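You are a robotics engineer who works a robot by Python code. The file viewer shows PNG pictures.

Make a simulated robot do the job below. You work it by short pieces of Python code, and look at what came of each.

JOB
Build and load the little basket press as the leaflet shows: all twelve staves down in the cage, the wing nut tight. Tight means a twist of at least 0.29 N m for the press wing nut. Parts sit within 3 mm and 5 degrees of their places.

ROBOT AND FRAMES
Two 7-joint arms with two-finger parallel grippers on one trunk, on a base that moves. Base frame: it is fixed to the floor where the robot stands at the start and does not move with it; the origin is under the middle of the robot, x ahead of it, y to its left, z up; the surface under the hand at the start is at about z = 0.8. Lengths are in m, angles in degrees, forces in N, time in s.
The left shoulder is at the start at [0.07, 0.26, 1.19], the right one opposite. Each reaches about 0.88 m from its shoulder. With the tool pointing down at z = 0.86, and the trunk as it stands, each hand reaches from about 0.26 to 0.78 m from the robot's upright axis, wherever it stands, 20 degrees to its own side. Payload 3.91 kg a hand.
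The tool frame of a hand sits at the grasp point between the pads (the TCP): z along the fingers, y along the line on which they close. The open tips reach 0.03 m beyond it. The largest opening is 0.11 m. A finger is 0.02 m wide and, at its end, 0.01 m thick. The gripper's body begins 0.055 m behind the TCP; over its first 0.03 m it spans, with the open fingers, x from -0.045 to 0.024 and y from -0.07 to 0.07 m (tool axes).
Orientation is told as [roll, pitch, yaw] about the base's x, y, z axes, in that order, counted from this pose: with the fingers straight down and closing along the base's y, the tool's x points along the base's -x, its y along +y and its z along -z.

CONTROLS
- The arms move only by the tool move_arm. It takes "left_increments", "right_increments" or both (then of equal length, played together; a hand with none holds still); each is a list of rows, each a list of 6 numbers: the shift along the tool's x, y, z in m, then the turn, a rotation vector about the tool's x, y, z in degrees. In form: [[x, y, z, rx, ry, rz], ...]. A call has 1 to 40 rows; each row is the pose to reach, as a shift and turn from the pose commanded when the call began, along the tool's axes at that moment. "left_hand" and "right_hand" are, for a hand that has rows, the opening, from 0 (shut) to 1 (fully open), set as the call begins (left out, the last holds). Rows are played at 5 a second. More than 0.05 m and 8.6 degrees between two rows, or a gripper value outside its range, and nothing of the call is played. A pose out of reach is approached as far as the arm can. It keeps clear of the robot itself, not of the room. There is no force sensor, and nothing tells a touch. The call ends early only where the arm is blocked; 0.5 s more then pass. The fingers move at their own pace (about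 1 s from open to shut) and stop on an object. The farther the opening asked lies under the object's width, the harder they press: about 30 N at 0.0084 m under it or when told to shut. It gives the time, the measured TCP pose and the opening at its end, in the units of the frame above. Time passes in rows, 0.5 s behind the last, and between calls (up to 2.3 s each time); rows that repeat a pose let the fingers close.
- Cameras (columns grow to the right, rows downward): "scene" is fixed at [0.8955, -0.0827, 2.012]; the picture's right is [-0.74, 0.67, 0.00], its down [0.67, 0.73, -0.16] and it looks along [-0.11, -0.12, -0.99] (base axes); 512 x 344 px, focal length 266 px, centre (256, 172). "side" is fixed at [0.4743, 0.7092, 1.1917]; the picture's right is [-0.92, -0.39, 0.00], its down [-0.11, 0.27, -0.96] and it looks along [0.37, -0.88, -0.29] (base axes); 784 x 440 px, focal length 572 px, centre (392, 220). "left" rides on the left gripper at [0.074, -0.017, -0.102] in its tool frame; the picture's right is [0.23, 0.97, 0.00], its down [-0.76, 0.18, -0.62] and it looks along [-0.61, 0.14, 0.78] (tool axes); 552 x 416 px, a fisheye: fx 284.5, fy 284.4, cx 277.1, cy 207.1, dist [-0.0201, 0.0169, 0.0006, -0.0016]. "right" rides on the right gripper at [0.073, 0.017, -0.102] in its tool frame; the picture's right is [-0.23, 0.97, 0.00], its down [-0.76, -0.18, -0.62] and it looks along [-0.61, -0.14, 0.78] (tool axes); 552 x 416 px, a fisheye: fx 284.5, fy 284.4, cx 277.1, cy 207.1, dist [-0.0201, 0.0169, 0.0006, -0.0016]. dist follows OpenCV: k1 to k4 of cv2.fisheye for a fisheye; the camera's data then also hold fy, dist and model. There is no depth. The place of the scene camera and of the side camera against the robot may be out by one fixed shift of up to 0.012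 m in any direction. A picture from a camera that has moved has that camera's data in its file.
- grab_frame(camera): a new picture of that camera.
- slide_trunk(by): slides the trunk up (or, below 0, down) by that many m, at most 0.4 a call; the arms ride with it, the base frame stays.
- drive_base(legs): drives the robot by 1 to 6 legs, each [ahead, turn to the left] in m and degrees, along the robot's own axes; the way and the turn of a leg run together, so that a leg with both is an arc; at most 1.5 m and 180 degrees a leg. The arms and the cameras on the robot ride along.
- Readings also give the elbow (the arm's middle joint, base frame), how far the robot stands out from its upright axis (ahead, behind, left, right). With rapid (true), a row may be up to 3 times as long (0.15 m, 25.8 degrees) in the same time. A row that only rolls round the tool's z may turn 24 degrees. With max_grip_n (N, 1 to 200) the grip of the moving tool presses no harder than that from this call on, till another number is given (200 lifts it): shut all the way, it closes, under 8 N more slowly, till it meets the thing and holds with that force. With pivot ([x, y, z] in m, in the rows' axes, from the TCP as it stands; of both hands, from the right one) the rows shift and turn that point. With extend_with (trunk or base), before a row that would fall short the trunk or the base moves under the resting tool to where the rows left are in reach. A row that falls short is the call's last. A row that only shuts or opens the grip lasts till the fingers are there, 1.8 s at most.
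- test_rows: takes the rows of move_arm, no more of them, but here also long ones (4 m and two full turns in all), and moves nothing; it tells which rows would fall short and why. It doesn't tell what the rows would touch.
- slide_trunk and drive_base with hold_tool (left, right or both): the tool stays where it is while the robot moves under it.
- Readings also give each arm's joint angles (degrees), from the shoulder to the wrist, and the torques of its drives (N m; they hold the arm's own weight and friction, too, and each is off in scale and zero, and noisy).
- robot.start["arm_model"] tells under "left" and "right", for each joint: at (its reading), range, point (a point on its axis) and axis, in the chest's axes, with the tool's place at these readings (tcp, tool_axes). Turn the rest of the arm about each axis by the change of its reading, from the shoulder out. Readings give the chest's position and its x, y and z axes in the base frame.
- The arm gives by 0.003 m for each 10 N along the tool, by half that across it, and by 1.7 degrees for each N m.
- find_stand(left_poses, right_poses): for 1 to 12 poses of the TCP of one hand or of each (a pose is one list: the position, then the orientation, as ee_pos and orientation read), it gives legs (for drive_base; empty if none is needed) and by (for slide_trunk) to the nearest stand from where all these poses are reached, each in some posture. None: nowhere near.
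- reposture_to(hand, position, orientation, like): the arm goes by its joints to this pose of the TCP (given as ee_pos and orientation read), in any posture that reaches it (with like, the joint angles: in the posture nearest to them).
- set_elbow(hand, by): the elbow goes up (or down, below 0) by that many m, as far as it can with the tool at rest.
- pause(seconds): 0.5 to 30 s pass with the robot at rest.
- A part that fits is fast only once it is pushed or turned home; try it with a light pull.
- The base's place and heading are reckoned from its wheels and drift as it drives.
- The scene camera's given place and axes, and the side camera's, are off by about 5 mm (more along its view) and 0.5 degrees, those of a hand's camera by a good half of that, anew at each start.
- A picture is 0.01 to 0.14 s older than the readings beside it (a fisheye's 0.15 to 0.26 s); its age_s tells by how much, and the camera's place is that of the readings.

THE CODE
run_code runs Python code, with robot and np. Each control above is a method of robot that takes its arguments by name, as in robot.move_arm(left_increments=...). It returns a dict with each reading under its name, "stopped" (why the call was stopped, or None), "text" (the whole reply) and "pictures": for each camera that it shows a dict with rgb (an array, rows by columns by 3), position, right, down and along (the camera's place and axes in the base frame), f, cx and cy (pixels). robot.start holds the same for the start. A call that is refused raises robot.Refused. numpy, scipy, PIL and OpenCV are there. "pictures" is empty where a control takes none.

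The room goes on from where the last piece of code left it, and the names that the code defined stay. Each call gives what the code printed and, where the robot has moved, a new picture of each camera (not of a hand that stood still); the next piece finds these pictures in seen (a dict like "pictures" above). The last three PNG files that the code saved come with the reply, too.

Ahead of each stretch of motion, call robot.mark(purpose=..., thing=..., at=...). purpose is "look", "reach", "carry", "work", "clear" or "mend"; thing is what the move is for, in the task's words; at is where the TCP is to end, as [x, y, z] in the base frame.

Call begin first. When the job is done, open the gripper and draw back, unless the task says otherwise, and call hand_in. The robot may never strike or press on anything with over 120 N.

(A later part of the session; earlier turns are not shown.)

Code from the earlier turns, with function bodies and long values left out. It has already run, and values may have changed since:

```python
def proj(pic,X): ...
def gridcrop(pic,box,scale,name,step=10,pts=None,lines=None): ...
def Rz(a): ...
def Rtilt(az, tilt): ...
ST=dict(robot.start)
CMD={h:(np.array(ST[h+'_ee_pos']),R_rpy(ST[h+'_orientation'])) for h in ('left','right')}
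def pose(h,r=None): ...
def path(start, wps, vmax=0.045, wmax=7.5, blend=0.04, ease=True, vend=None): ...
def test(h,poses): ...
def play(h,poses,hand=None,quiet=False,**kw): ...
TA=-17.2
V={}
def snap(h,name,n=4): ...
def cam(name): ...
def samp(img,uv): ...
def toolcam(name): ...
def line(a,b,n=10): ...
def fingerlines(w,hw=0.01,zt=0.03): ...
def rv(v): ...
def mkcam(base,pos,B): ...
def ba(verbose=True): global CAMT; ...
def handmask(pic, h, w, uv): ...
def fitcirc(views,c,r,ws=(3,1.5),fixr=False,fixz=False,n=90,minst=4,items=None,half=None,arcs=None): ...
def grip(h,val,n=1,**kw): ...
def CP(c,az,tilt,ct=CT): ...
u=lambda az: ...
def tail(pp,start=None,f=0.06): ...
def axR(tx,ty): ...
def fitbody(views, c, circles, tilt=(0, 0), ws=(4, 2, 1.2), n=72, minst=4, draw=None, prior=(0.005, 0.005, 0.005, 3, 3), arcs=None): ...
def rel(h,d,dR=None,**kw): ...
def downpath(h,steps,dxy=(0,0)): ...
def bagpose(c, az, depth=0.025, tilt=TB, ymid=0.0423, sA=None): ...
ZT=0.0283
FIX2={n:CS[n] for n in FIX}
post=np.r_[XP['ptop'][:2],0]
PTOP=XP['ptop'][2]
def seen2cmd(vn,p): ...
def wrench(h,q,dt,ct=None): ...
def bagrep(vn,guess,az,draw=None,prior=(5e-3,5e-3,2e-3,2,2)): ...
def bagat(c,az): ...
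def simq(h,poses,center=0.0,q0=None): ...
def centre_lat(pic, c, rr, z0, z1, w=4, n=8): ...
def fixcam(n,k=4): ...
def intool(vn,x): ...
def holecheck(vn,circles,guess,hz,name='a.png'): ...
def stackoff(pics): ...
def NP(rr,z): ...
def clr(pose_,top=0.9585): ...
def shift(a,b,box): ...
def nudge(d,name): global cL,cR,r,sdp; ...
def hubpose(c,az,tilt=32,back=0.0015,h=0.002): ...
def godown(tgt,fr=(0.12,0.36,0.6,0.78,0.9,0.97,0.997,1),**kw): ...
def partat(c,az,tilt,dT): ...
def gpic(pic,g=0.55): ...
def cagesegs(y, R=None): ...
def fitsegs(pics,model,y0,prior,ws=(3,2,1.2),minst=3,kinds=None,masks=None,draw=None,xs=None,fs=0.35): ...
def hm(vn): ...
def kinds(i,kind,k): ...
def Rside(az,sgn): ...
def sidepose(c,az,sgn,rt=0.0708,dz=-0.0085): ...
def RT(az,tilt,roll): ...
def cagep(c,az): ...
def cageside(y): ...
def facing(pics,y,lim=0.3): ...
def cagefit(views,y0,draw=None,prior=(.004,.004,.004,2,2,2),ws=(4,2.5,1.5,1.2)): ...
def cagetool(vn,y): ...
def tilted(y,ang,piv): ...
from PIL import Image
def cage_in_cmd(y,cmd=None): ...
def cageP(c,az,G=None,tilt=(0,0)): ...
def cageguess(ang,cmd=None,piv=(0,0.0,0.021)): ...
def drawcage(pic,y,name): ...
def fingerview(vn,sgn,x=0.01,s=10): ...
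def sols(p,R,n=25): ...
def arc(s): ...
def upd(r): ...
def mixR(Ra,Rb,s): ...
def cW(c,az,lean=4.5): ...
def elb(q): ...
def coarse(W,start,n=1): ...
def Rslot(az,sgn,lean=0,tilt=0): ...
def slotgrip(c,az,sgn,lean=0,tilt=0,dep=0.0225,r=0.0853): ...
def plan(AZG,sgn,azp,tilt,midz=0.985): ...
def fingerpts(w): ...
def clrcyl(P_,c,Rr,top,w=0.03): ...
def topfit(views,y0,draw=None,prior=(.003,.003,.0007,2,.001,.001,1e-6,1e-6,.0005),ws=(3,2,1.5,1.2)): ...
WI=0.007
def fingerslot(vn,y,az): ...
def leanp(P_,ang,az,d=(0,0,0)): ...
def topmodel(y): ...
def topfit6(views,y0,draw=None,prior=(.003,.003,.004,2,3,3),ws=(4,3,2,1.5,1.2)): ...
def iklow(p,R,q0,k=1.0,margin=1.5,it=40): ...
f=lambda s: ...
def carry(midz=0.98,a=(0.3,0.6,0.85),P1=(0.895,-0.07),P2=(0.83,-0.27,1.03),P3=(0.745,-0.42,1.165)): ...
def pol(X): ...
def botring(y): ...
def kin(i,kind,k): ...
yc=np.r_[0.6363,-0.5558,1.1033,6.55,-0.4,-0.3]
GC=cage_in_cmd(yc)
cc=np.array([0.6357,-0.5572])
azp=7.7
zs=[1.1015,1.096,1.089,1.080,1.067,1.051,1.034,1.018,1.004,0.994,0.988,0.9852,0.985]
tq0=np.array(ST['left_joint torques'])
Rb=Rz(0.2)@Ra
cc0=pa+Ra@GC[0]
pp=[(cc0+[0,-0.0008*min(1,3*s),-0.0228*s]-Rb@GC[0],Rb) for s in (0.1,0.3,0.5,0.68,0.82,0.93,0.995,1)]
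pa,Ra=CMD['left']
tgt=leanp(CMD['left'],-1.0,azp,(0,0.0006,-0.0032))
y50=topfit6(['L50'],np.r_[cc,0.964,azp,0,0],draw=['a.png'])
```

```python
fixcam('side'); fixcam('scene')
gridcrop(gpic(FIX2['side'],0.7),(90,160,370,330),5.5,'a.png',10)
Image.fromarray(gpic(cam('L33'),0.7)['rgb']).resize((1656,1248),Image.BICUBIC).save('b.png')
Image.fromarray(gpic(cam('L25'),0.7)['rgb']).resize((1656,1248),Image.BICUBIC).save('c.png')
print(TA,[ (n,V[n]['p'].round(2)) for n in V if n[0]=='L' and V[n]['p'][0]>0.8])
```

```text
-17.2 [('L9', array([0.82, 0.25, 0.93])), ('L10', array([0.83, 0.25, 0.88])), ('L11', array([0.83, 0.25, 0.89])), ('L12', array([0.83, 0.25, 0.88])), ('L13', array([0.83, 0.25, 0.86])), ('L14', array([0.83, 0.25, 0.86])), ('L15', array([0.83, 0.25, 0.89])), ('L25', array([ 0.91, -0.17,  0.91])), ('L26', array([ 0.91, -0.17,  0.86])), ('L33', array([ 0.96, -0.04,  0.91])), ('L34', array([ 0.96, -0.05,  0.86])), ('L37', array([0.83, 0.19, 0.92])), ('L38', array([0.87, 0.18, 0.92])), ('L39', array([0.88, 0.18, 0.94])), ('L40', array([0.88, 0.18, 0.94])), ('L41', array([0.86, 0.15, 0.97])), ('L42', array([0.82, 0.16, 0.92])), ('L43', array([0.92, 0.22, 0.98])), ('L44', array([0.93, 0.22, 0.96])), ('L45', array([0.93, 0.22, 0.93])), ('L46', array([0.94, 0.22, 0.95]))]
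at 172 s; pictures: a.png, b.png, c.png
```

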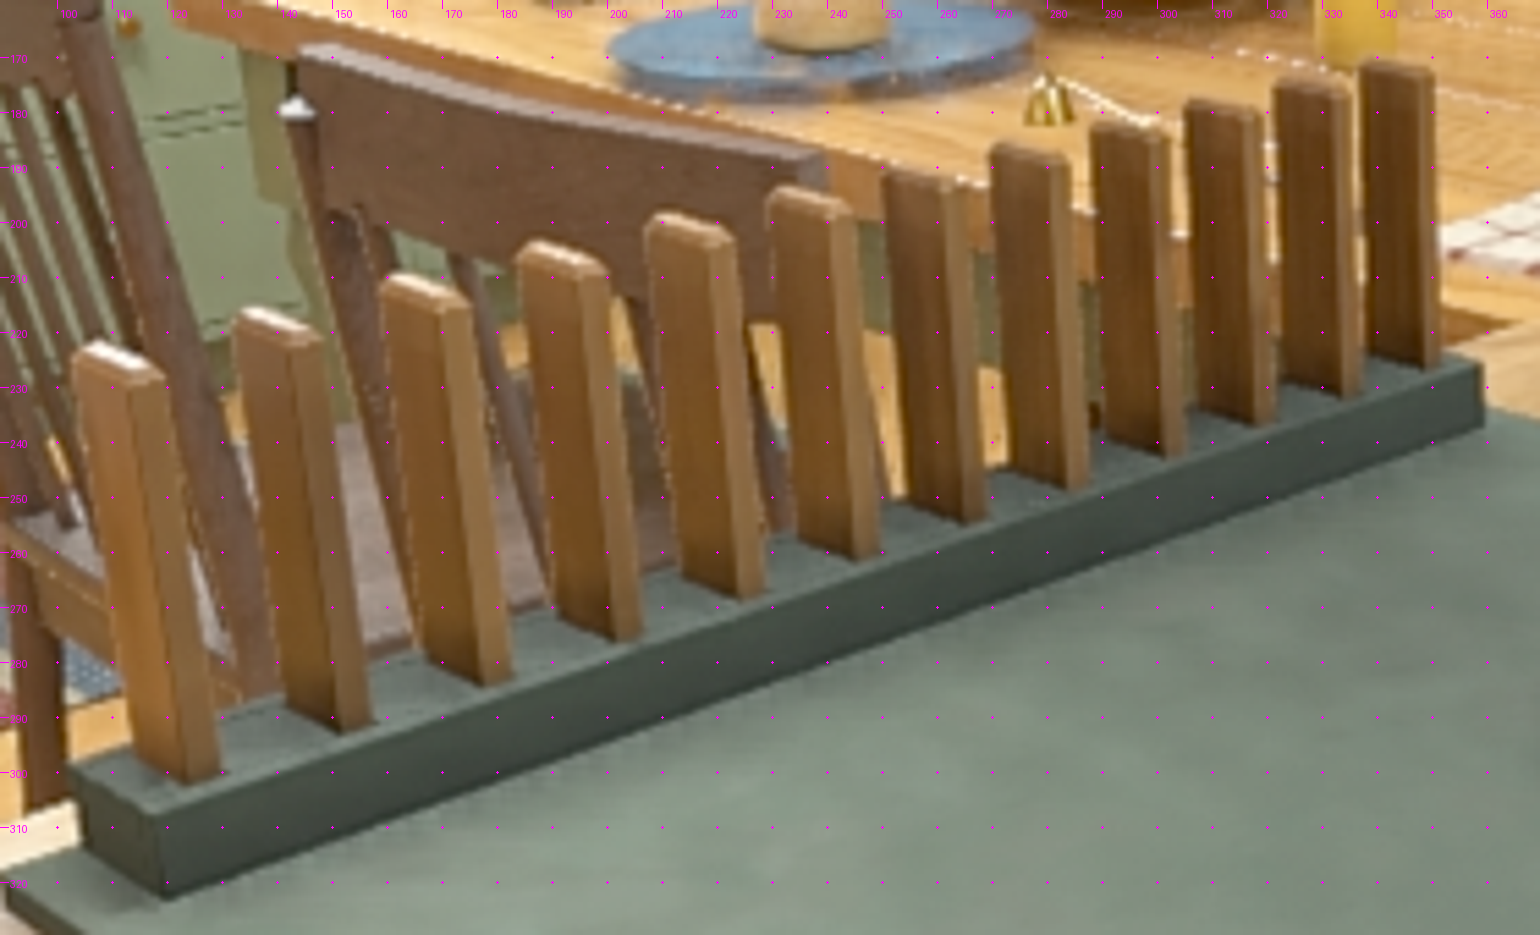

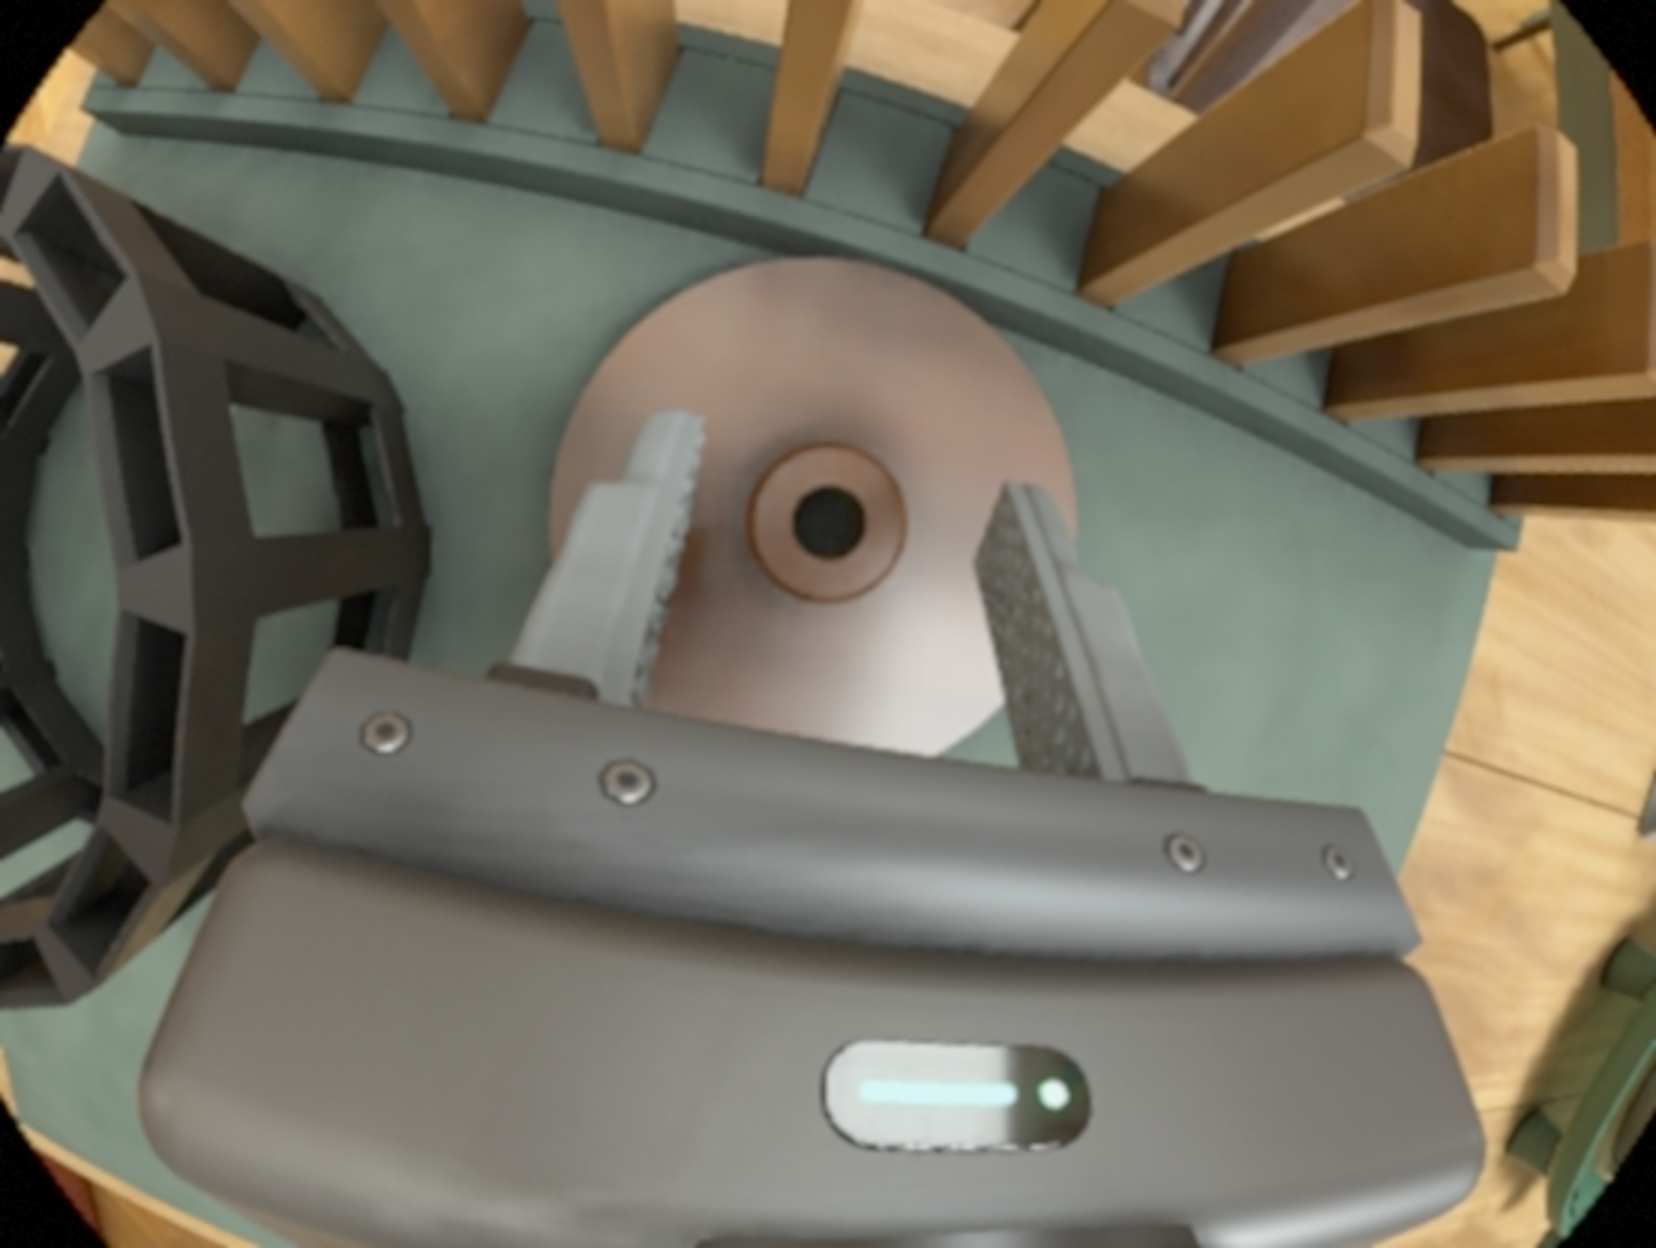

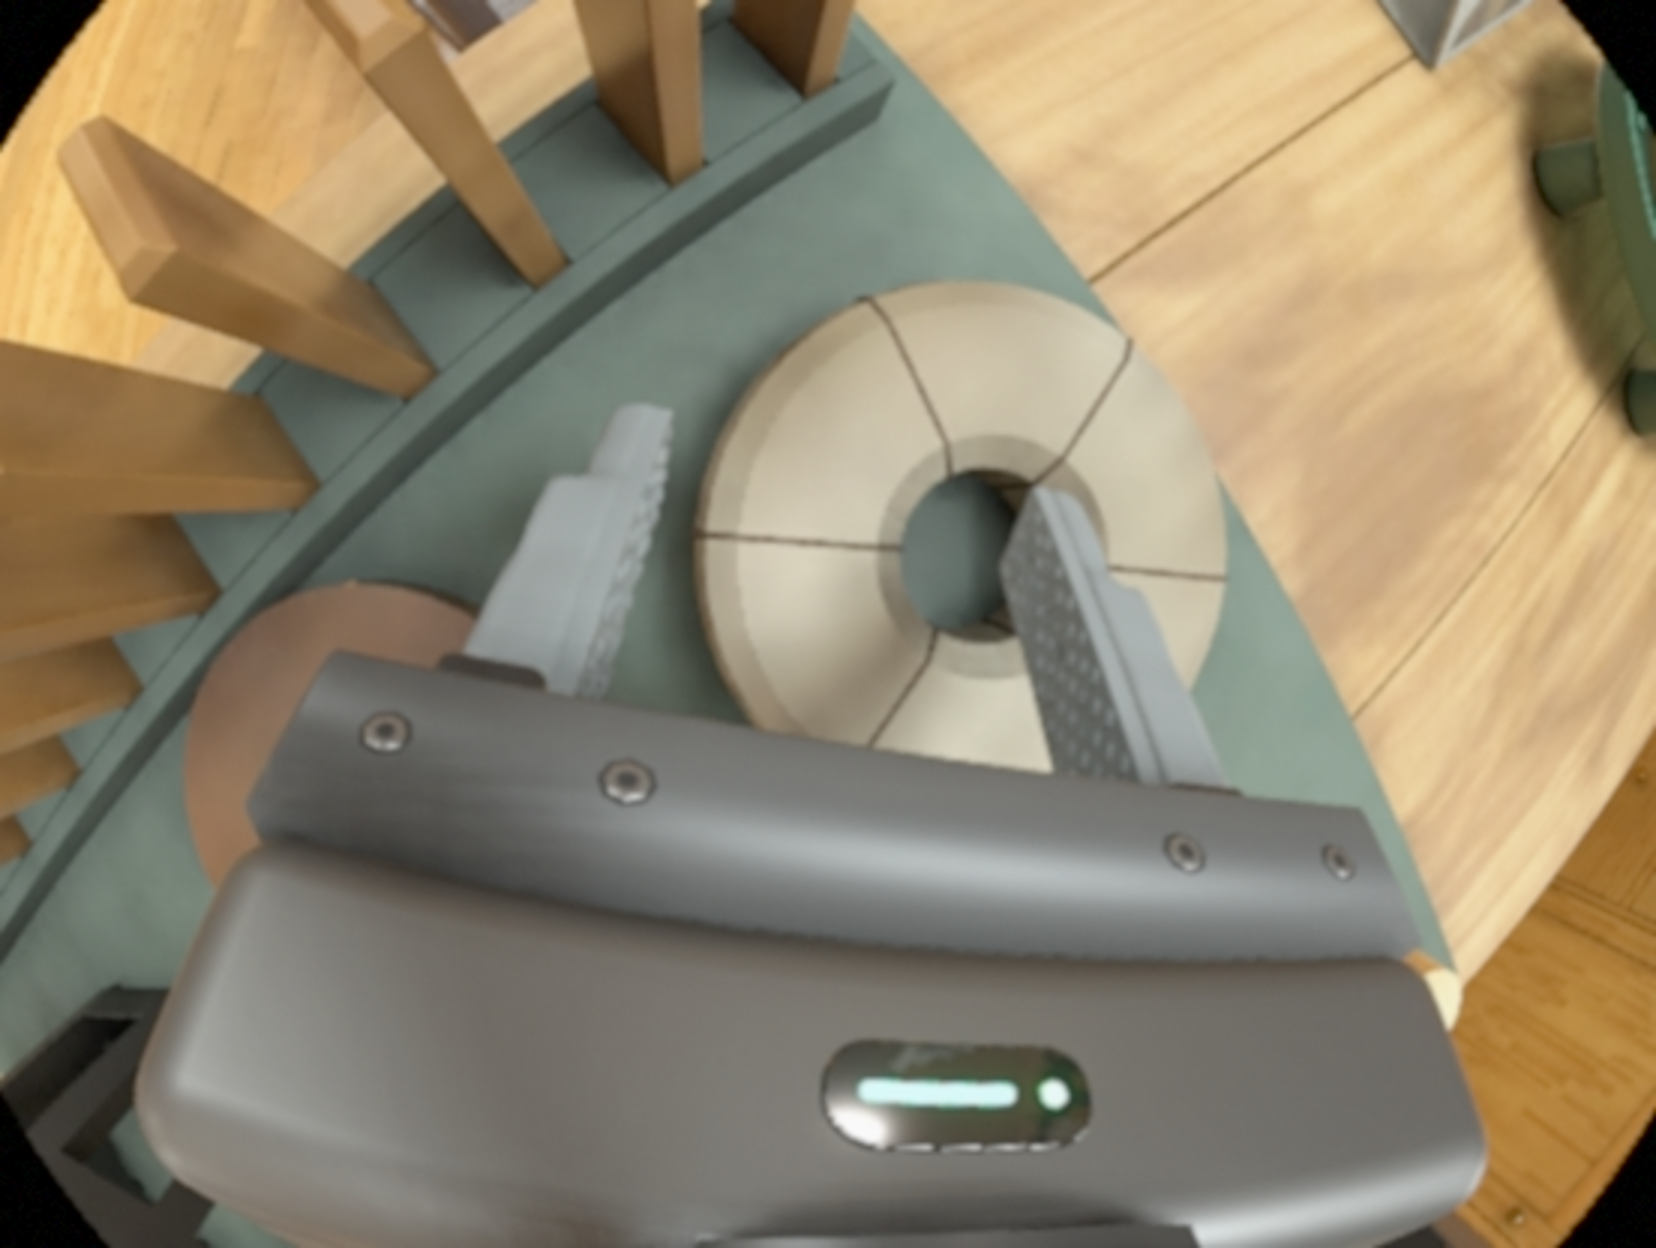

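```python
def stavesegs(top,ew,et,ez,hw,ht,ch,z0,z1,k=0,nv=8,L=None):
    # top: centre of top face; ew width dir, et thickness dir; vertical edges from z0 to z1 below the top
    out=[]
    for a in(-1,1):
        for b in(-1,1):
            o=top+a*hw*ew+b*ht*et; out.append((('v',a,b),k,line(o-z0*ez,o-z1*ez,nv)))
        out.append((('sw',a,0),k,line(top+a*hw*ew-.5*ht*et-ch*ez,top+a*hw*ew+.5*ht*et-ch*ez,3)))
        out.append((('st',0,a),k,line(top+a*ht*et-.7*hw*ew-ch*ez,top+a*ht*et+.7*hw*ew-ch*ez,5)))
        out.append((('tt',0,a),k,line(top+a*(ht-CHI)*et-.6*hw*ew,top+a*(ht-CHI)*et+.6*hw*ew,5)))
    return out
CHI=0.002; EZ=np.array([0,0,1.])
def rowtop(y,k): return np.r_[y[:2],y[6]]+k*y[3]*u(y[2]+90)
def rowmodel(y,ks=range(12)):
    out=[]
    for k in ks: out+=stavesegs(rowtop(y,k),u(y[2]),u(y[2]+90),EZ,y[4],y[5],y[7],0.008,0.10,k)
    return out
def hidden(C,X,boxes,sh=0.0007):
    h=np.zeros(len(X),bool)
    for c0,B,hs in boxes:
        o=B.T@(C-c0); d=(X-C)@B; hs=np.array(hs)-sh
        with np.errstate(divide='ignore',invalid='ignore'):
            t1=(-hs-o)/d; t2=(hs-o)/d
        tn=np.minimum(t1,t2).max(1); tf=np.maximum(t1,t2).min(1); h|=(tn<tf)&(tn<1)&(tf>0)
    return h
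def rowboxes(y,ks=range(12)): return [(rowtop(y,k)-[0,0,0.0715],Rz(y[2]),(y[4],y[5],0.0685)) for k in ks]
def viskinds(pics,S,boxes):
    D={(s[0],s[1]):s[2] for s in S}
    return lambda i,kind,k: hidden(pics[i]['position'],D[(kind,k)],boxes).mean()<0.3
yr=np.array([0.991,-0.274,-17.2,0.0417,0.0135,0.005,0.95,0.003])
vs=['L25','L33','side']; pics=[cam(v) if v in V else FIX2[v] for v in vs]
for nm,pic in zip('abc',pics):
    S=rowmodel(yr); kk=viskinds([pic],S,rowboxes(yr))
    gridcrop(gpic(pic,0.7),(0,0,552,300) if nm!='c' else (90,160,370,330),2.6 if nm!='c' else 5,nm+'.png',0,lines=[proj(pic,s[2]) for s in S if kk(0,s[0],s[1])])
```

```text
at 172 s; pictures: a.png, b.png, c.png
```

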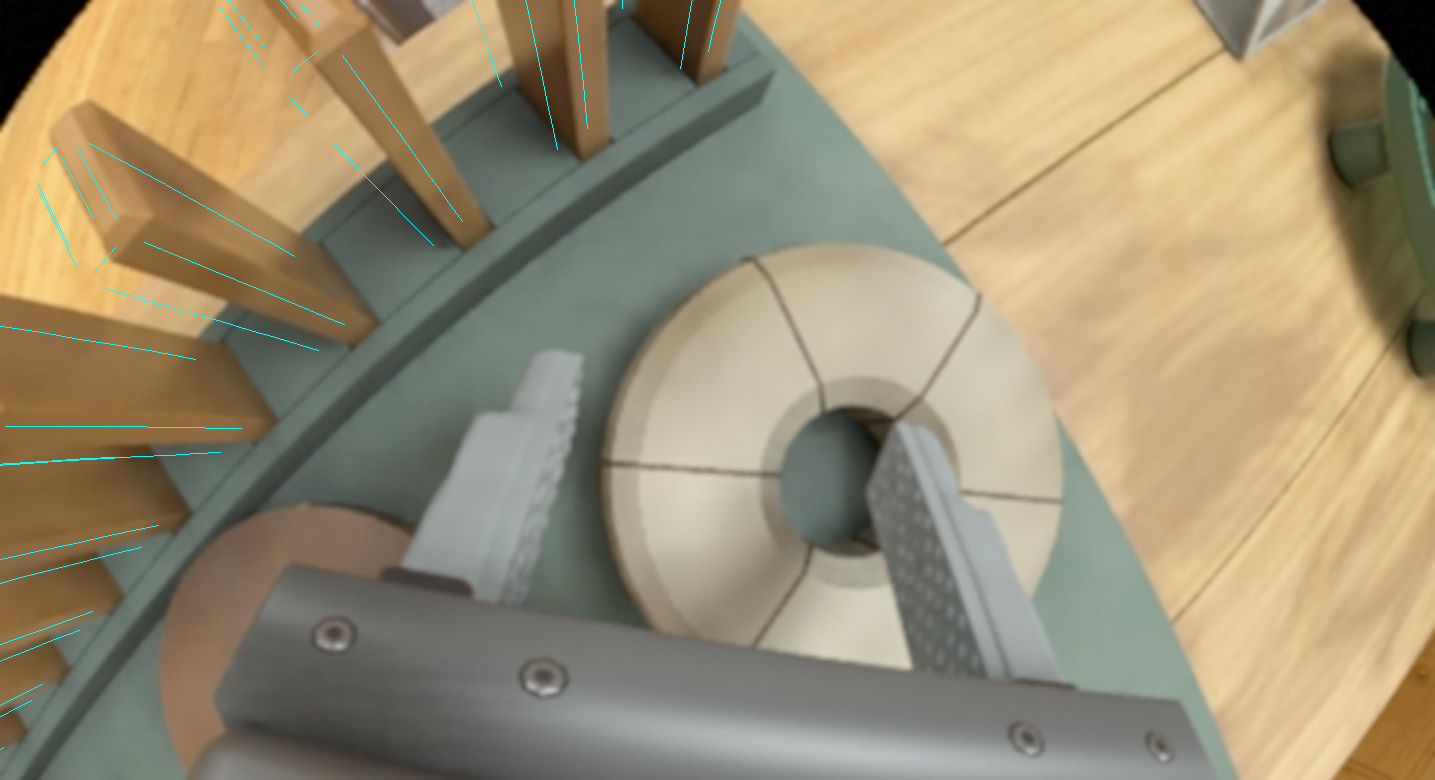

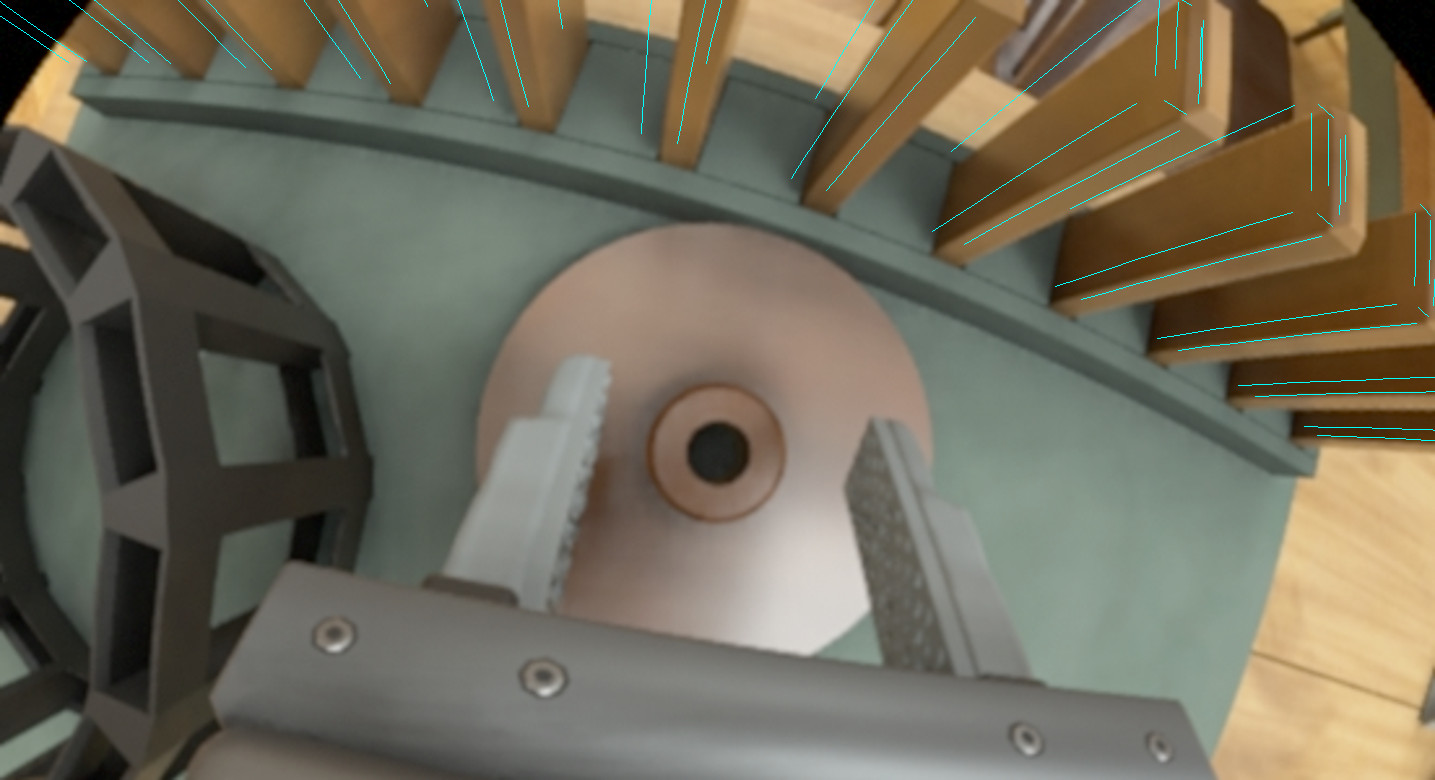

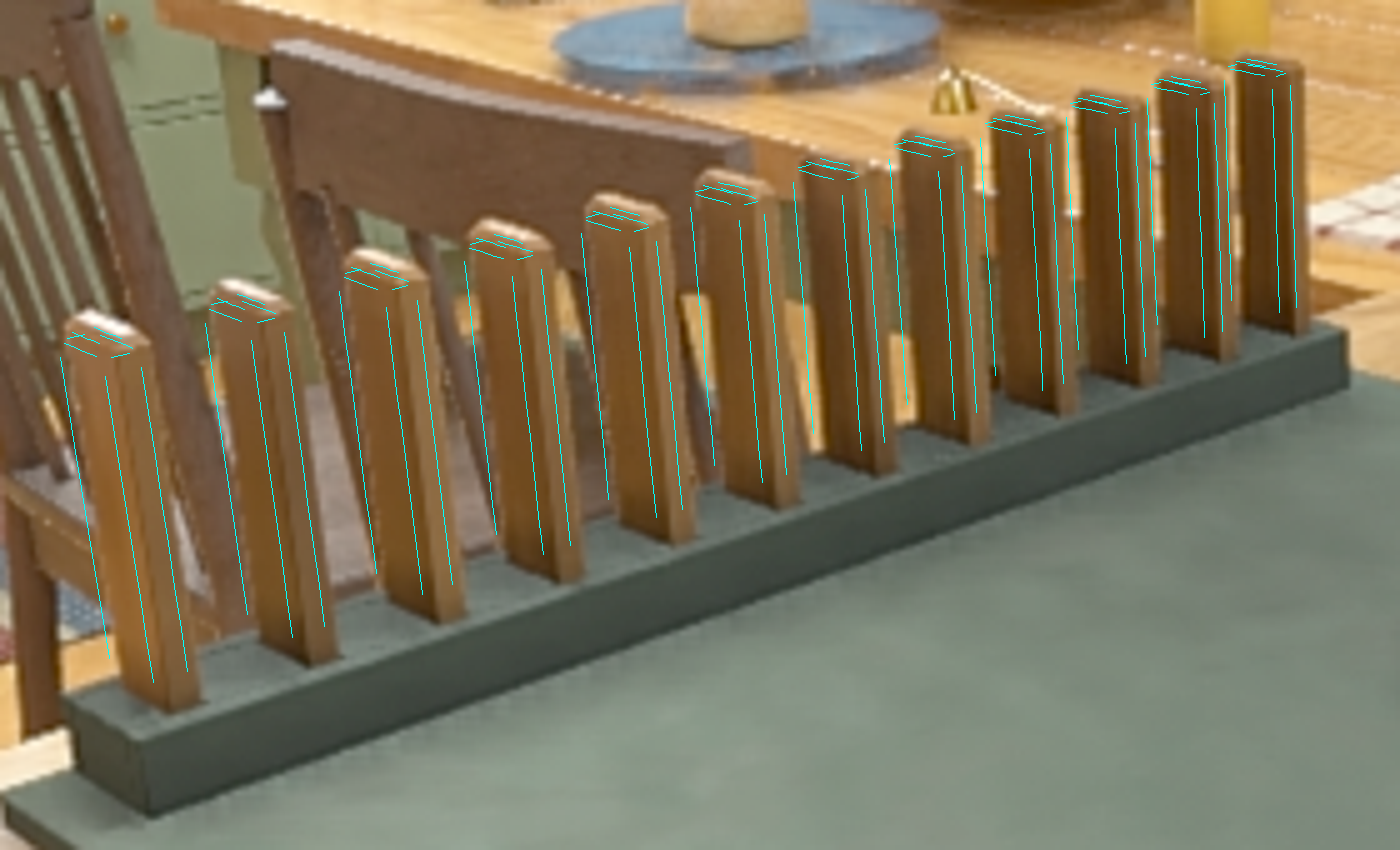

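```python
yr=np.array([0.991,-0.274,-17.2,0.0417,0.0145,0.005,0.951,0.004]); yr[:2]+=-0.0085*u(72.8)[:2]
for it in range(2):
    S=rowmodel(yr); kk=viskinds(pics,S,rowboxes(yr))
    yr,e,n=fitsegs(pics,rowmodel,yr,(.003,.003,1,.001,.002,.001,.002,.001),ws=(4,3,2) if it==0 else (2,1.3),minst=2,kinds=kk,masks=[hm(v) if v in V else None for v in vs],draw=['a.png','b.png','c.png'] if it else None); print(yr.round(5),e,n)
```

```text
[  0.9876  -0.2793 -17.9853   0.0418   0.0153   0.005    0.9514   0.0023] 0.346468342289949 701
[  0.988   -0.2795 -17.8026   0.0418   0.0152   0.0049   0.9516   0.002 ] 0.2731138103264759 713
at 172 s; pictures: a.png, b.png, c.png
```

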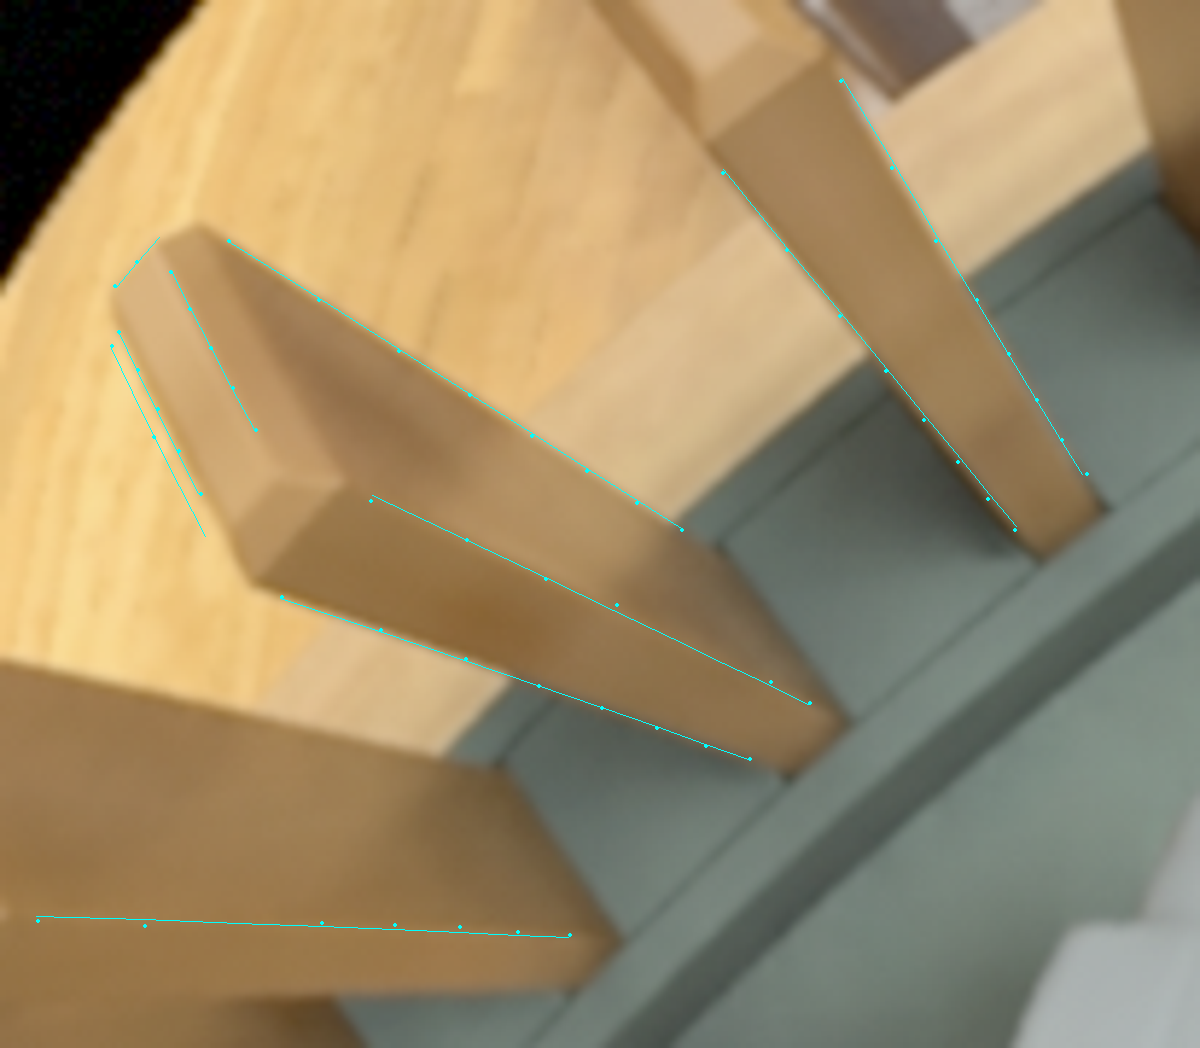

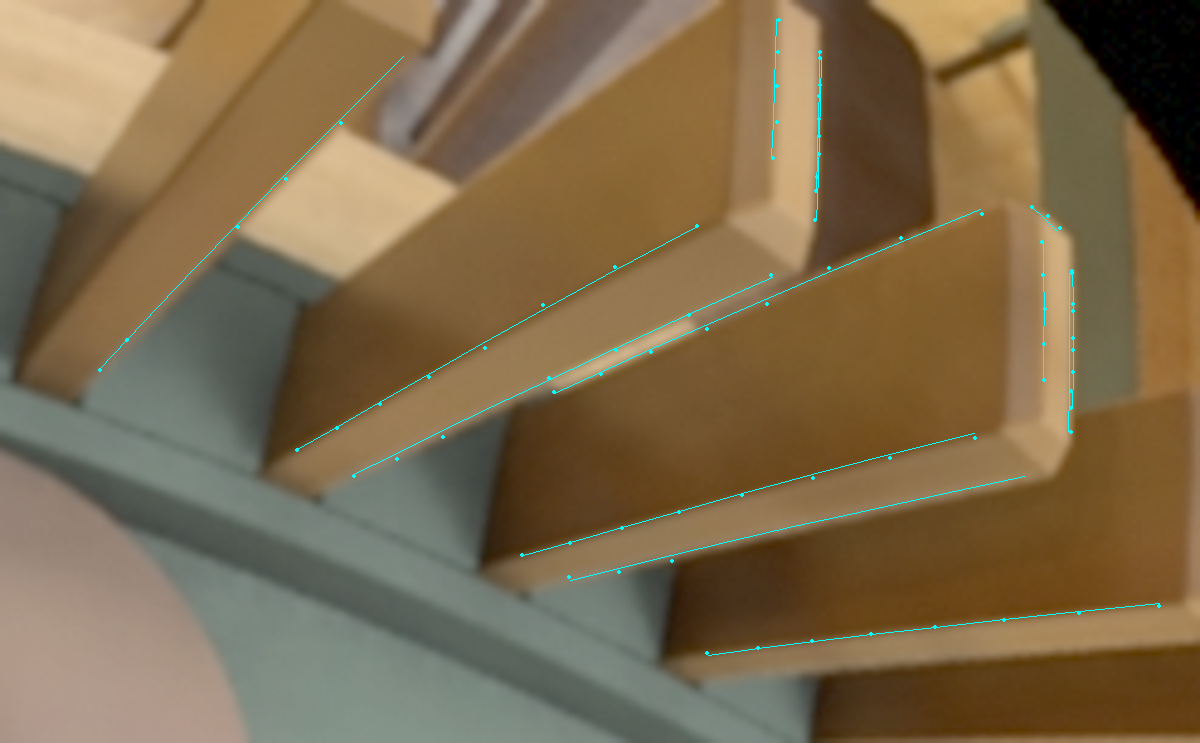

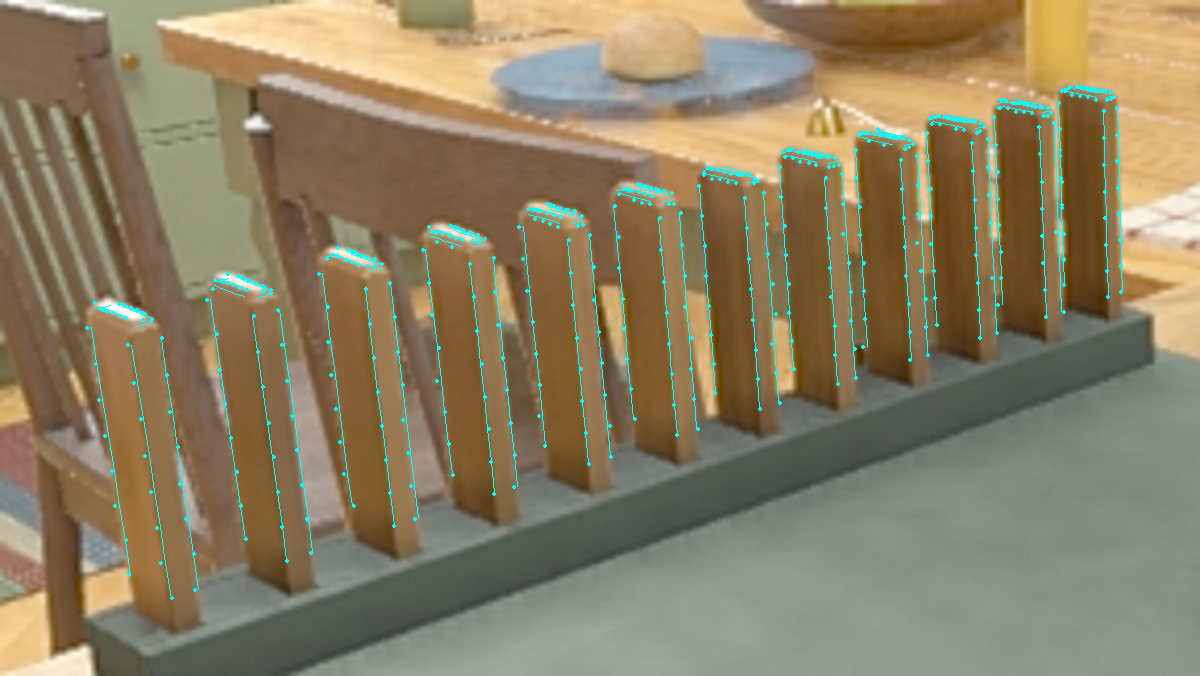

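```python
print(Rtilt(-17.8,20).round(2))
TH=20; SD=0.011; SL=0.140; CG=np.array([0.6358,-0.5580,0.964]); PHC=7.9; RSL=0.0787
def stavegrip(T,psi,th=None,d=None):
    th=TH if th is None else th; d=SD if d is None else d
    R=Rtilt(psi,th); tip=np.array(T)+[0,0,-0.008]+R[:,2]*(d-0.008)/np.cos(np.radians(th)); return (tip-ZT*R[:,2],R)
CLOCK=[9,10,11,12,1,2,3,4,5,6,7,8]
def slotaz(h): return (PHC-30*(h-11)+180)%360-180
PSI={9:-90,10:-90,11:-90,12:-90,1:-90,2:90,3:90,4:90,5:90,6:90,7:90,8:-90}
def slotpsi(h): return (slotaz(h)+PSI[h]+260)%360-260
print([(h,round(slotaz(h)),round(slotpsi(h))) for h in CLOCK])
def slotxy(h): return CG[:2]+RSL*u(slotaz(h))[:2]
def via(h):
    # way points (xy) of the stave over the press that keep clear of the post
    a=slotaz(h); s=slotxy(h)
    if -30<a<130: return []
    if a<=-30 and a>-125: return [CG[:2]+0.062*u(-25 if a<-60 else -10)[:2]] if a>-100 else [CG[:2]+0.05*u(-42)[:2]]
    return [CG[:2]+0.055*u(145)[:2]] if a<0 else []
def carryW(k,h,zend=0.974,G=None):
    T=rowtop(yr,k); p0_=yr[2]; p1=slotpsi(h); f=lambda s:p0_+(p1-p0_)*s; s=slotxy(h); vv=via(h)
    g=G or (lambda T,psi: stavegrip(T,psi))
    A=T+[0,0,0.042]; B=A-0.05*u(p0_)+[0,0,0.006]-0.01*u(p0_+90)
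    first=vv[0] if vv else s; dirn=np.array([0.86,-0.30])-first; dirn/=np.linalg.norm(dirn)
    t=np.linspace(0,0.3,300); pts=first+t[:,None]*dirn; E=pts[np.argmax(np.linalg.norm(pts-CG[:2],axis=1)>0.125)]
    W=[g(A,p0_),g(B,f(0.03))]
    if k>=3: W.append(g([0.915,-0.20,1.02],f(0.3)))
    W+=[g(np.r_[E,1.006+SL],f(0.85 if not vv else 0.75))]+[g(np.r_[v,1.008+SL],f(0.92)) for v in vv]+[g(np.r_[s,1.004+SL],p1),g(np.r_[s,zend+SL],p1)]
    return W
def backW(h,k):
    T=rowtop(yr,k); p0_=slotpsi(h); p1=yr[2]; f=lambda s:p0_+(p1-p0_)*s; s=slotxy(h); vv=via(h)
    W=[stavegrip(np.r_[s,1.025],p0_)]+[stavegrip(np.r_[v,1.03],f(0.1)) for v in vv]
    W+=[stavegrip([0.80,-0.37,1.02],f(0.5))]
    W+=[stavegrip(T+[0,0,0.04]-0.02*u(p1),p1),stavegrip(T+[0,0,0.028],p1),stavegrip(T,p1)]
    return W
for cen in (0.01,0.04):
  q=np.array(ST['left_joint angles']); cur=CMD['left']; prev=11
  for k,h in enumerate(CLOCK):
    pp=path(cur,backW(prev,k)); Q1=simq('left',pp,center=cen,q0=q); cur=pp[-1]
    p2=path(cur,carryW(k,h)+[stavegrip(np.r_[slotxy(h),0.99],slotpsi(h))]); Q2=simq('left',p2,center=cen,q0=Q1[-1,:7]); cur=p2[-1]; q=Q2[-1,:7]; prev=h
    Q=np.vstack([Q1,Q2]); print(k,h,len(pp),len(p2),'pick',Q1[-1,:7].round(),'seat',q.round(),'maxq2',Q[:,1].max().round(),'minq5',Q[:,4].min().round(),'err',(Q[:,7].max()*1e3).round(1),'maxstep',np.abs(np.diff(Q[:,:7],axis=0)).max().round())
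```

```text
[[ 0.89 -0.31  0.33]
 [-0.29 -0.95 -0.1 ]
 [ 0.34  0.   -0.94]]
[(9, 68, -22), (10, 38, -52), (11, 8, -82), (12, -22, -112), (1, -52, -142), (2, -82, 8), (3, -112, -22), (4, -142, -52), (5, -172, -82), (6, 158, -112), (7, 128, -142), (8, 98, 8)]
0 9 13 16 pick [ 62.  72. -92.  89. -54. -26. -24.] seat [  89.   20. -121.   97.  -71.  -21.   38.] maxq2 75.0 minq5 -83.0 err 0.0 maxstep 11.0
1 10 13 16 pick [  69.   77. -104.   92.  -47.  -24.  -25.] seat [  83.   32. -109.   96.  -65.  -28.   -9.] maxq2 80.0 minq5 -83.0 err 0.0 maxstep 9.0
2 11 13 17 pick [ 61.  82. -97.  93. -45. -23. -30.] seat [ 76.  37. -96.  88. -58. -22. -57.] maxq2 86.0 minq5 -82.0 err 0.0 maxstep 9.0
3 12 15 20 pick [ 50.  86. -89.  93. -40. -21. -35.] seat [ 74.  34. -91.  72. -57.  -7. -97.] maxq2 93.0 minq5 -81.0 err 0.0 maxstep 9.0
4 1 17 23 pick [ 42.  90. -86.  92. -34. -18. -38.] seat [  80.   22. -102.   51.  -56.   15. -129.] maxq2 98.0 minq5 -82.0 err 0.0 maxstep 12.0
5 2 20 22 pick [ 39.  93. -88.  91. -28. -14. -40.] seat [  83.  -14. -146.   27.  -66.   28.   39.] maxq2 100.0 minq5 -83.0 err 7.4 maxstep 27.0
6 3 20 24 pick [  55.   96. -108.   88.  -24.  -10.  -44.] seat [  84.   -2. -117.   50.  -70.   -7.   15.] maxq2 103.0 minq5 -83.0 err 2.2 maxstep 30.0
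7 4 21 25 pick [  51.   98. -109.   85.  -18.   -5.  -45.] seat [  85.    7. -114.   75.  -64.  -18.   -2.] maxq2 106.0 minq5 -83.0 err 0.0 maxstep 20.0
8 5 22 25 pick [  47.   98. -112.   81.  -11.    0.  -46.] seat [  82.   18. -107.   91.  -60.  -25.  -32.] maxq2 108.0 minq5 -83.0 err 0.0 maxstep 18.0
9 6 22 25 pick [  40.   98. -114.   75.   -3.    6.  -43.] seat [ 75.  29. -98.  99. -58. -23. -69.] maxq2 109.0 minq5 -83.0 err 0.0 maxstep 13.0
10 7 23 26 pick [  32.   96. -117.   68.    8.   12.  -38.] seat [  73.   36.  -93.   98.  -59.  -11. -105.] maxq2 109.0 minq5 -82.0 err 0.0 maxstep 11.0
11 8 25 25 pick [  26.   91. -127.   57.   24.   16.  -26.] seat [  91.    9. -125.   90.  -73.   -6.   70.] maxq2 109.0 minq5 -84.0 err 0.0 maxstep 35.0
0 9 13 16 pick [ 53.  72. -78.  89. -57. -29. -27.] seat [  87.   20. -118.   97.  -74.  -22.   37.] maxq2 74.0 minq5 -82.0 err 0.0 maxstep 16.0
1 10 13 16 pick [ 50.  77. -79.  91. -52. -27. -29.] seat [  81.   33. -105.   96.  -67.  -30.  -10.] maxq2 80.0 minq5 -82.0 err 0.0 maxstep 13.0
2 11 13 17 pick [ 42.  82. -74.  92. -48. -25. -33.] seat [ 75.  38. -94.  87. -59. -23. -58.] maxq2 86.0 minq5 -81.0 err 0.0 maxstep 11.0
3 12 15 20 pick [ 32.  86. -69.  93. -42. -22. -36.] seat [ 76.  33. -95.  72. -55.  -6. -95.] maxq2 93.0 minq5 -78.0 err 0.0 maxstep 12.0
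4 1 17 23 pick [ 23.  90. -67.  92. -34. -18. -38.] seat [  82.   22. -110.   54.  -50.   19. -123.] maxq2 99.0 minq5 -77.0 err 0.0 maxstep 13.0
5 2 20 22 pick [ 17.  94. -68.  91. -26. -13. -39.] seat [  78.  -17. -146.   13.  -71.   29.   30.] maxq2 101.0 minq5 -83.0 err 7.5 maxstep 40.0
6 3 20 24 pick [ 20.  96. -78.  89. -19.  -9. -40.] seat [  81.   -1. -107.   48.  -75.  -16.    9.] maxq2 104.0 minq5 -83.0 err 2.2 maxstep 32.0
7 4 21 25 pick [ 13.  97. -80.  85. -11.  -4. -40.] seat [  81.    8. -106.   73.  -69.  -23.   -7.] maxq2 107.0 minq5 -83.0 err 0.0 maxstep 35.0
8 5 22 25 pick [  8.  98. -83.  81.  -3.   1. -39.] seat [  79.   19. -102.   90.  -63.  -28.  -34.] maxq2 108.0 minq5 -82.0 err 0.0 maxstep 24.0
9 6 22 25 pick [  2.  97. -86.  75.   6.   6. -36.] seat [ 75.  29. -97.  99. -58. -23. -69.] maxq2 109.0 minq5 -80.0 err 0.0 maxstep 18.0
10 7 23 26 pick [ -4.  95. -89.  67.  15.  11. -32.] seat [  75.   36.  -97.   98.  -56.  -10. -104.] maxq2 110.0 minq5 -78.0 err 0.0 maxstep 14.0
11 8 25 25 pick [-10.  91. -93.  57.  26.  15. -24.] seat [  90.    9. -123.   89.  -76.   -7.   69.] maxq2 110.0 minq5 -84.0 err 0.0 maxstep 45.0
at 172 s; pictures: none, as the robot has not moved
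```

```python
for h in (1,2,3,4,8,7):
  for sg in (-90,90):
    psi=(slotaz(h)+sg+260)%360-260
    for th in (20,10):
      s=slotxy(h); W=[stavegrip(np.r_[slotxy(11),1.144],-82,th),stavegrip(np.r_[s,1.144],psi,th),stavegrip(np.r_[s,0.988],psi,th)]
      pp=path(CMD['left'],W,vmax=0.05,wmax=15,ease=False); Q=simq('left',pp,center=0.02)
      print(h,round(psi),th,Q[-1,:7].round(),(Q[:,7].max()*1e3).round(1),test('left',pp)[:150])
```

```text
1 -142 20 [  82.   22. -111.   53.  -50.   19. -123.] 0.0 every row is in reach
1 -142 10 [  85.   14. -119.   47.  -55.   21. -120.] 0.0 every row is in reach
1 38 20 [  87.   -7. -146.   37.  -65.   36.   70.] 45.1 left hand would fall short: row 12, 13, 14, 15 (row 12: joint 3, 5 at its end (1 is at the shoulder); short by 0.012 m and 9.0 degrees; another postur
1 38 10 [  85.   -5. -146.   29.  -60.   39.   66.] 8.8 left hand would fall short: row 15 (row 15: joint 3 at its end (1 is at the shoulder); short by 0.024 m and 0.0 degrees; another posture of the arm re
2 -172 20 [  85.    7. -136.   36.  -38.   49. -139.] 0.0 every row is in reach
2 -172 10 [  86.    3. -138.   38.  -45.   41. -139.] 0.0 every row is in reach
2 8 20 [  83.  -13. -146.   27.  -66.   27.   40.] 8.1 left hand would fall short: row 13 (row 13: joint 3 at its end (1 is at the shoulder); short by 0.012 m and 0.0 degrees; another posture of the arm re
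2 8 10 [  83.   -9. -141.   25.  -63.   31.   35.] 0.0 every row is in reach
3 -202 20 [  78.   -7. -146.   13.  -51.   68. -172.] 22.2 left hand would fall short: row 15 (row 15: joint 3 at its end (1 is at the shoulder); short by 0.036 m and 0.0 degrees; another posture of the arm re
3 -202 10 [  87.   -3. -146.   38.  -41.   48. -160.] 0.0 every row is in reach
3 -22 20 [  82.   -2. -112.   49.  -72.  -12.   12.] 0.0 every row is in reach
3 -22 10 [  83.   -1. -112.   43.  -70.    1.    6.] 0.0 every row is in reach
4 -232 20 [  92.   -1. -146.   54.  -33.   47. -172.] 45.7 left hand would fall short: row 14, 15, 16, 17 (row 14: joint 3, 7 at its end (1 is at the shoulder); short by 0.013 m and 10.0 degrees; another postu
4 -232 10 [  95.   -2. -146.   60.  -35.   36. -172.] 27.9 left hand would fall short: row 15, 16, 17 (row 15: joint 3, 7 at its end (1 is at the shoulder); short by 0.036 m and 3.0 degrees; another posture of
4 -52 20 [  83.    8. -110.   74.  -67.  -21.   -5.] 0.0 every row is in reach
4 -52 10 [  84.    6. -110.   65.  -67.   -7.  -12.] 0.0 every row is in reach
8 8 20 [  90.    9. -125.   89.  -74.   -6.   70.] 0.0 every row is in reach
8 8 10 [  89.   17. -119.   92.  -70.   -6.   63.] 0.0 every row is in reach
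8 -172 20 [  82.   36. -108.   90.  -54.    9. -137.] 0.0 every row is in reach
8 -172 10 [  86.   31. -113.   92.  -58.    2. -130.] 0.0 every row is in reach
7 38 20 [  89.    1. -126.   74.  -75.   10.   91.] 0.0 every row is in reach
7 38 10 [  89.   10. -119.   83.  -71.    3.   92.] 0.0 every row is in reach
7 -142 20 [  77.   36. -101.   98.  -53.   -9. -103.] 0.0 every row is in reach
7 -142 10 [  84.   28. -109.   95.  -59.   -7.  -96.] 0.0 every row is in reach
at 172 s; pictures: scene, side
```

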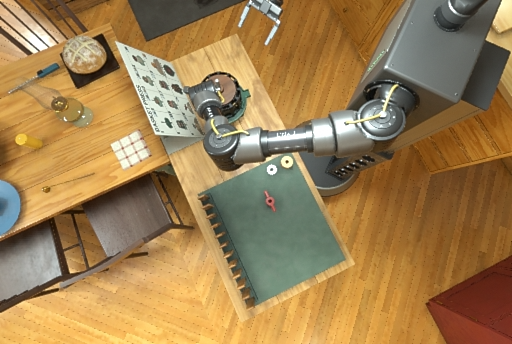

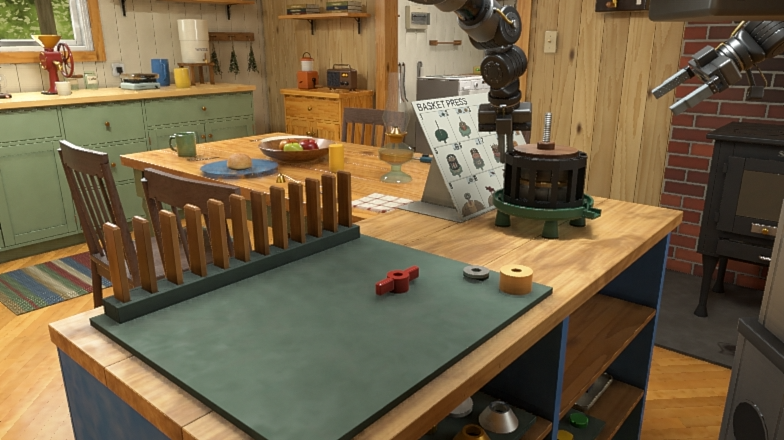

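```python
PSI.update({2:-90,8:90}); print([(h,round(slotpsi(h))) for h in CLOCK])
print(fingerslot('L50',np.r_[y50[:4],0.0854,0.072],y50[3]))
pr=slotgrip(CG,7.95,1,0.3,18,dep=0.0225,r=0.0787+0.005+WI/2); print(pr[0]-CMD['left'][0],pr[0]-pose('left')[0])
robot.mark(purpose='clear',thing='cage',at=[float(x) for x in pr[0]-0.04*pr[1][:,2]])
play('left',[pr,pr],hand=WI/0.11)
snap('left','L51'); snap('right','R51'); y51=topfit6(['L51'],np.r_[CG,8,0,0],prior=(.003,.003,.002,1,.5,.5)); print(fingerslot('L51',np.r_[y51[:4],0.0854,0.072],y51[3]))
yR=cagefit(['R51'],np.r_[post[:2],0.964,azp,0,0])
```

```text
[(9, -22), (10, -52), (11, -82), (12, -112), (1, -142), (2, -172), (3, -22), (4, -52), (5, -82), (6, -112), (7, -142), (8, -172)]
finger centre minus slot centre: radial 0.46 tang 0.28 mm; tip height -20.5
[-0.0002  0.      0.0042] [ 0.0019 -0.0005 -0.001 ]
t=172.8 stopped=None
 left p=[ 0.7212 -0.5409  0.9704] rpy=[0.3, 18.2, 97.9] w=0.0064 err mm=[-0.4  0.4  2. ] deg=[-0.2 -0.  -0.1]
   q=[76.9, 34.9, -104.6, 81.4, -50.9, -17.1, -58.6] tq=[21.02, -0.53, 7.56, 2.38, 1.19, 0.32, -0.19]
top6 ['L51'] [ 0.6353 -0.5579  0.9642  8.1351  0.0578 -0.1988] 0.31 104
finger centre minus slot centre: radial 0.13 tang -0.11 mm; tip height -20.9
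cage ['R51'] [ 0.6386 -0.5586  0.9642  7.994   0.254   0.8656] 0.19 150
at 173 s; pictures: scene, left, side
```

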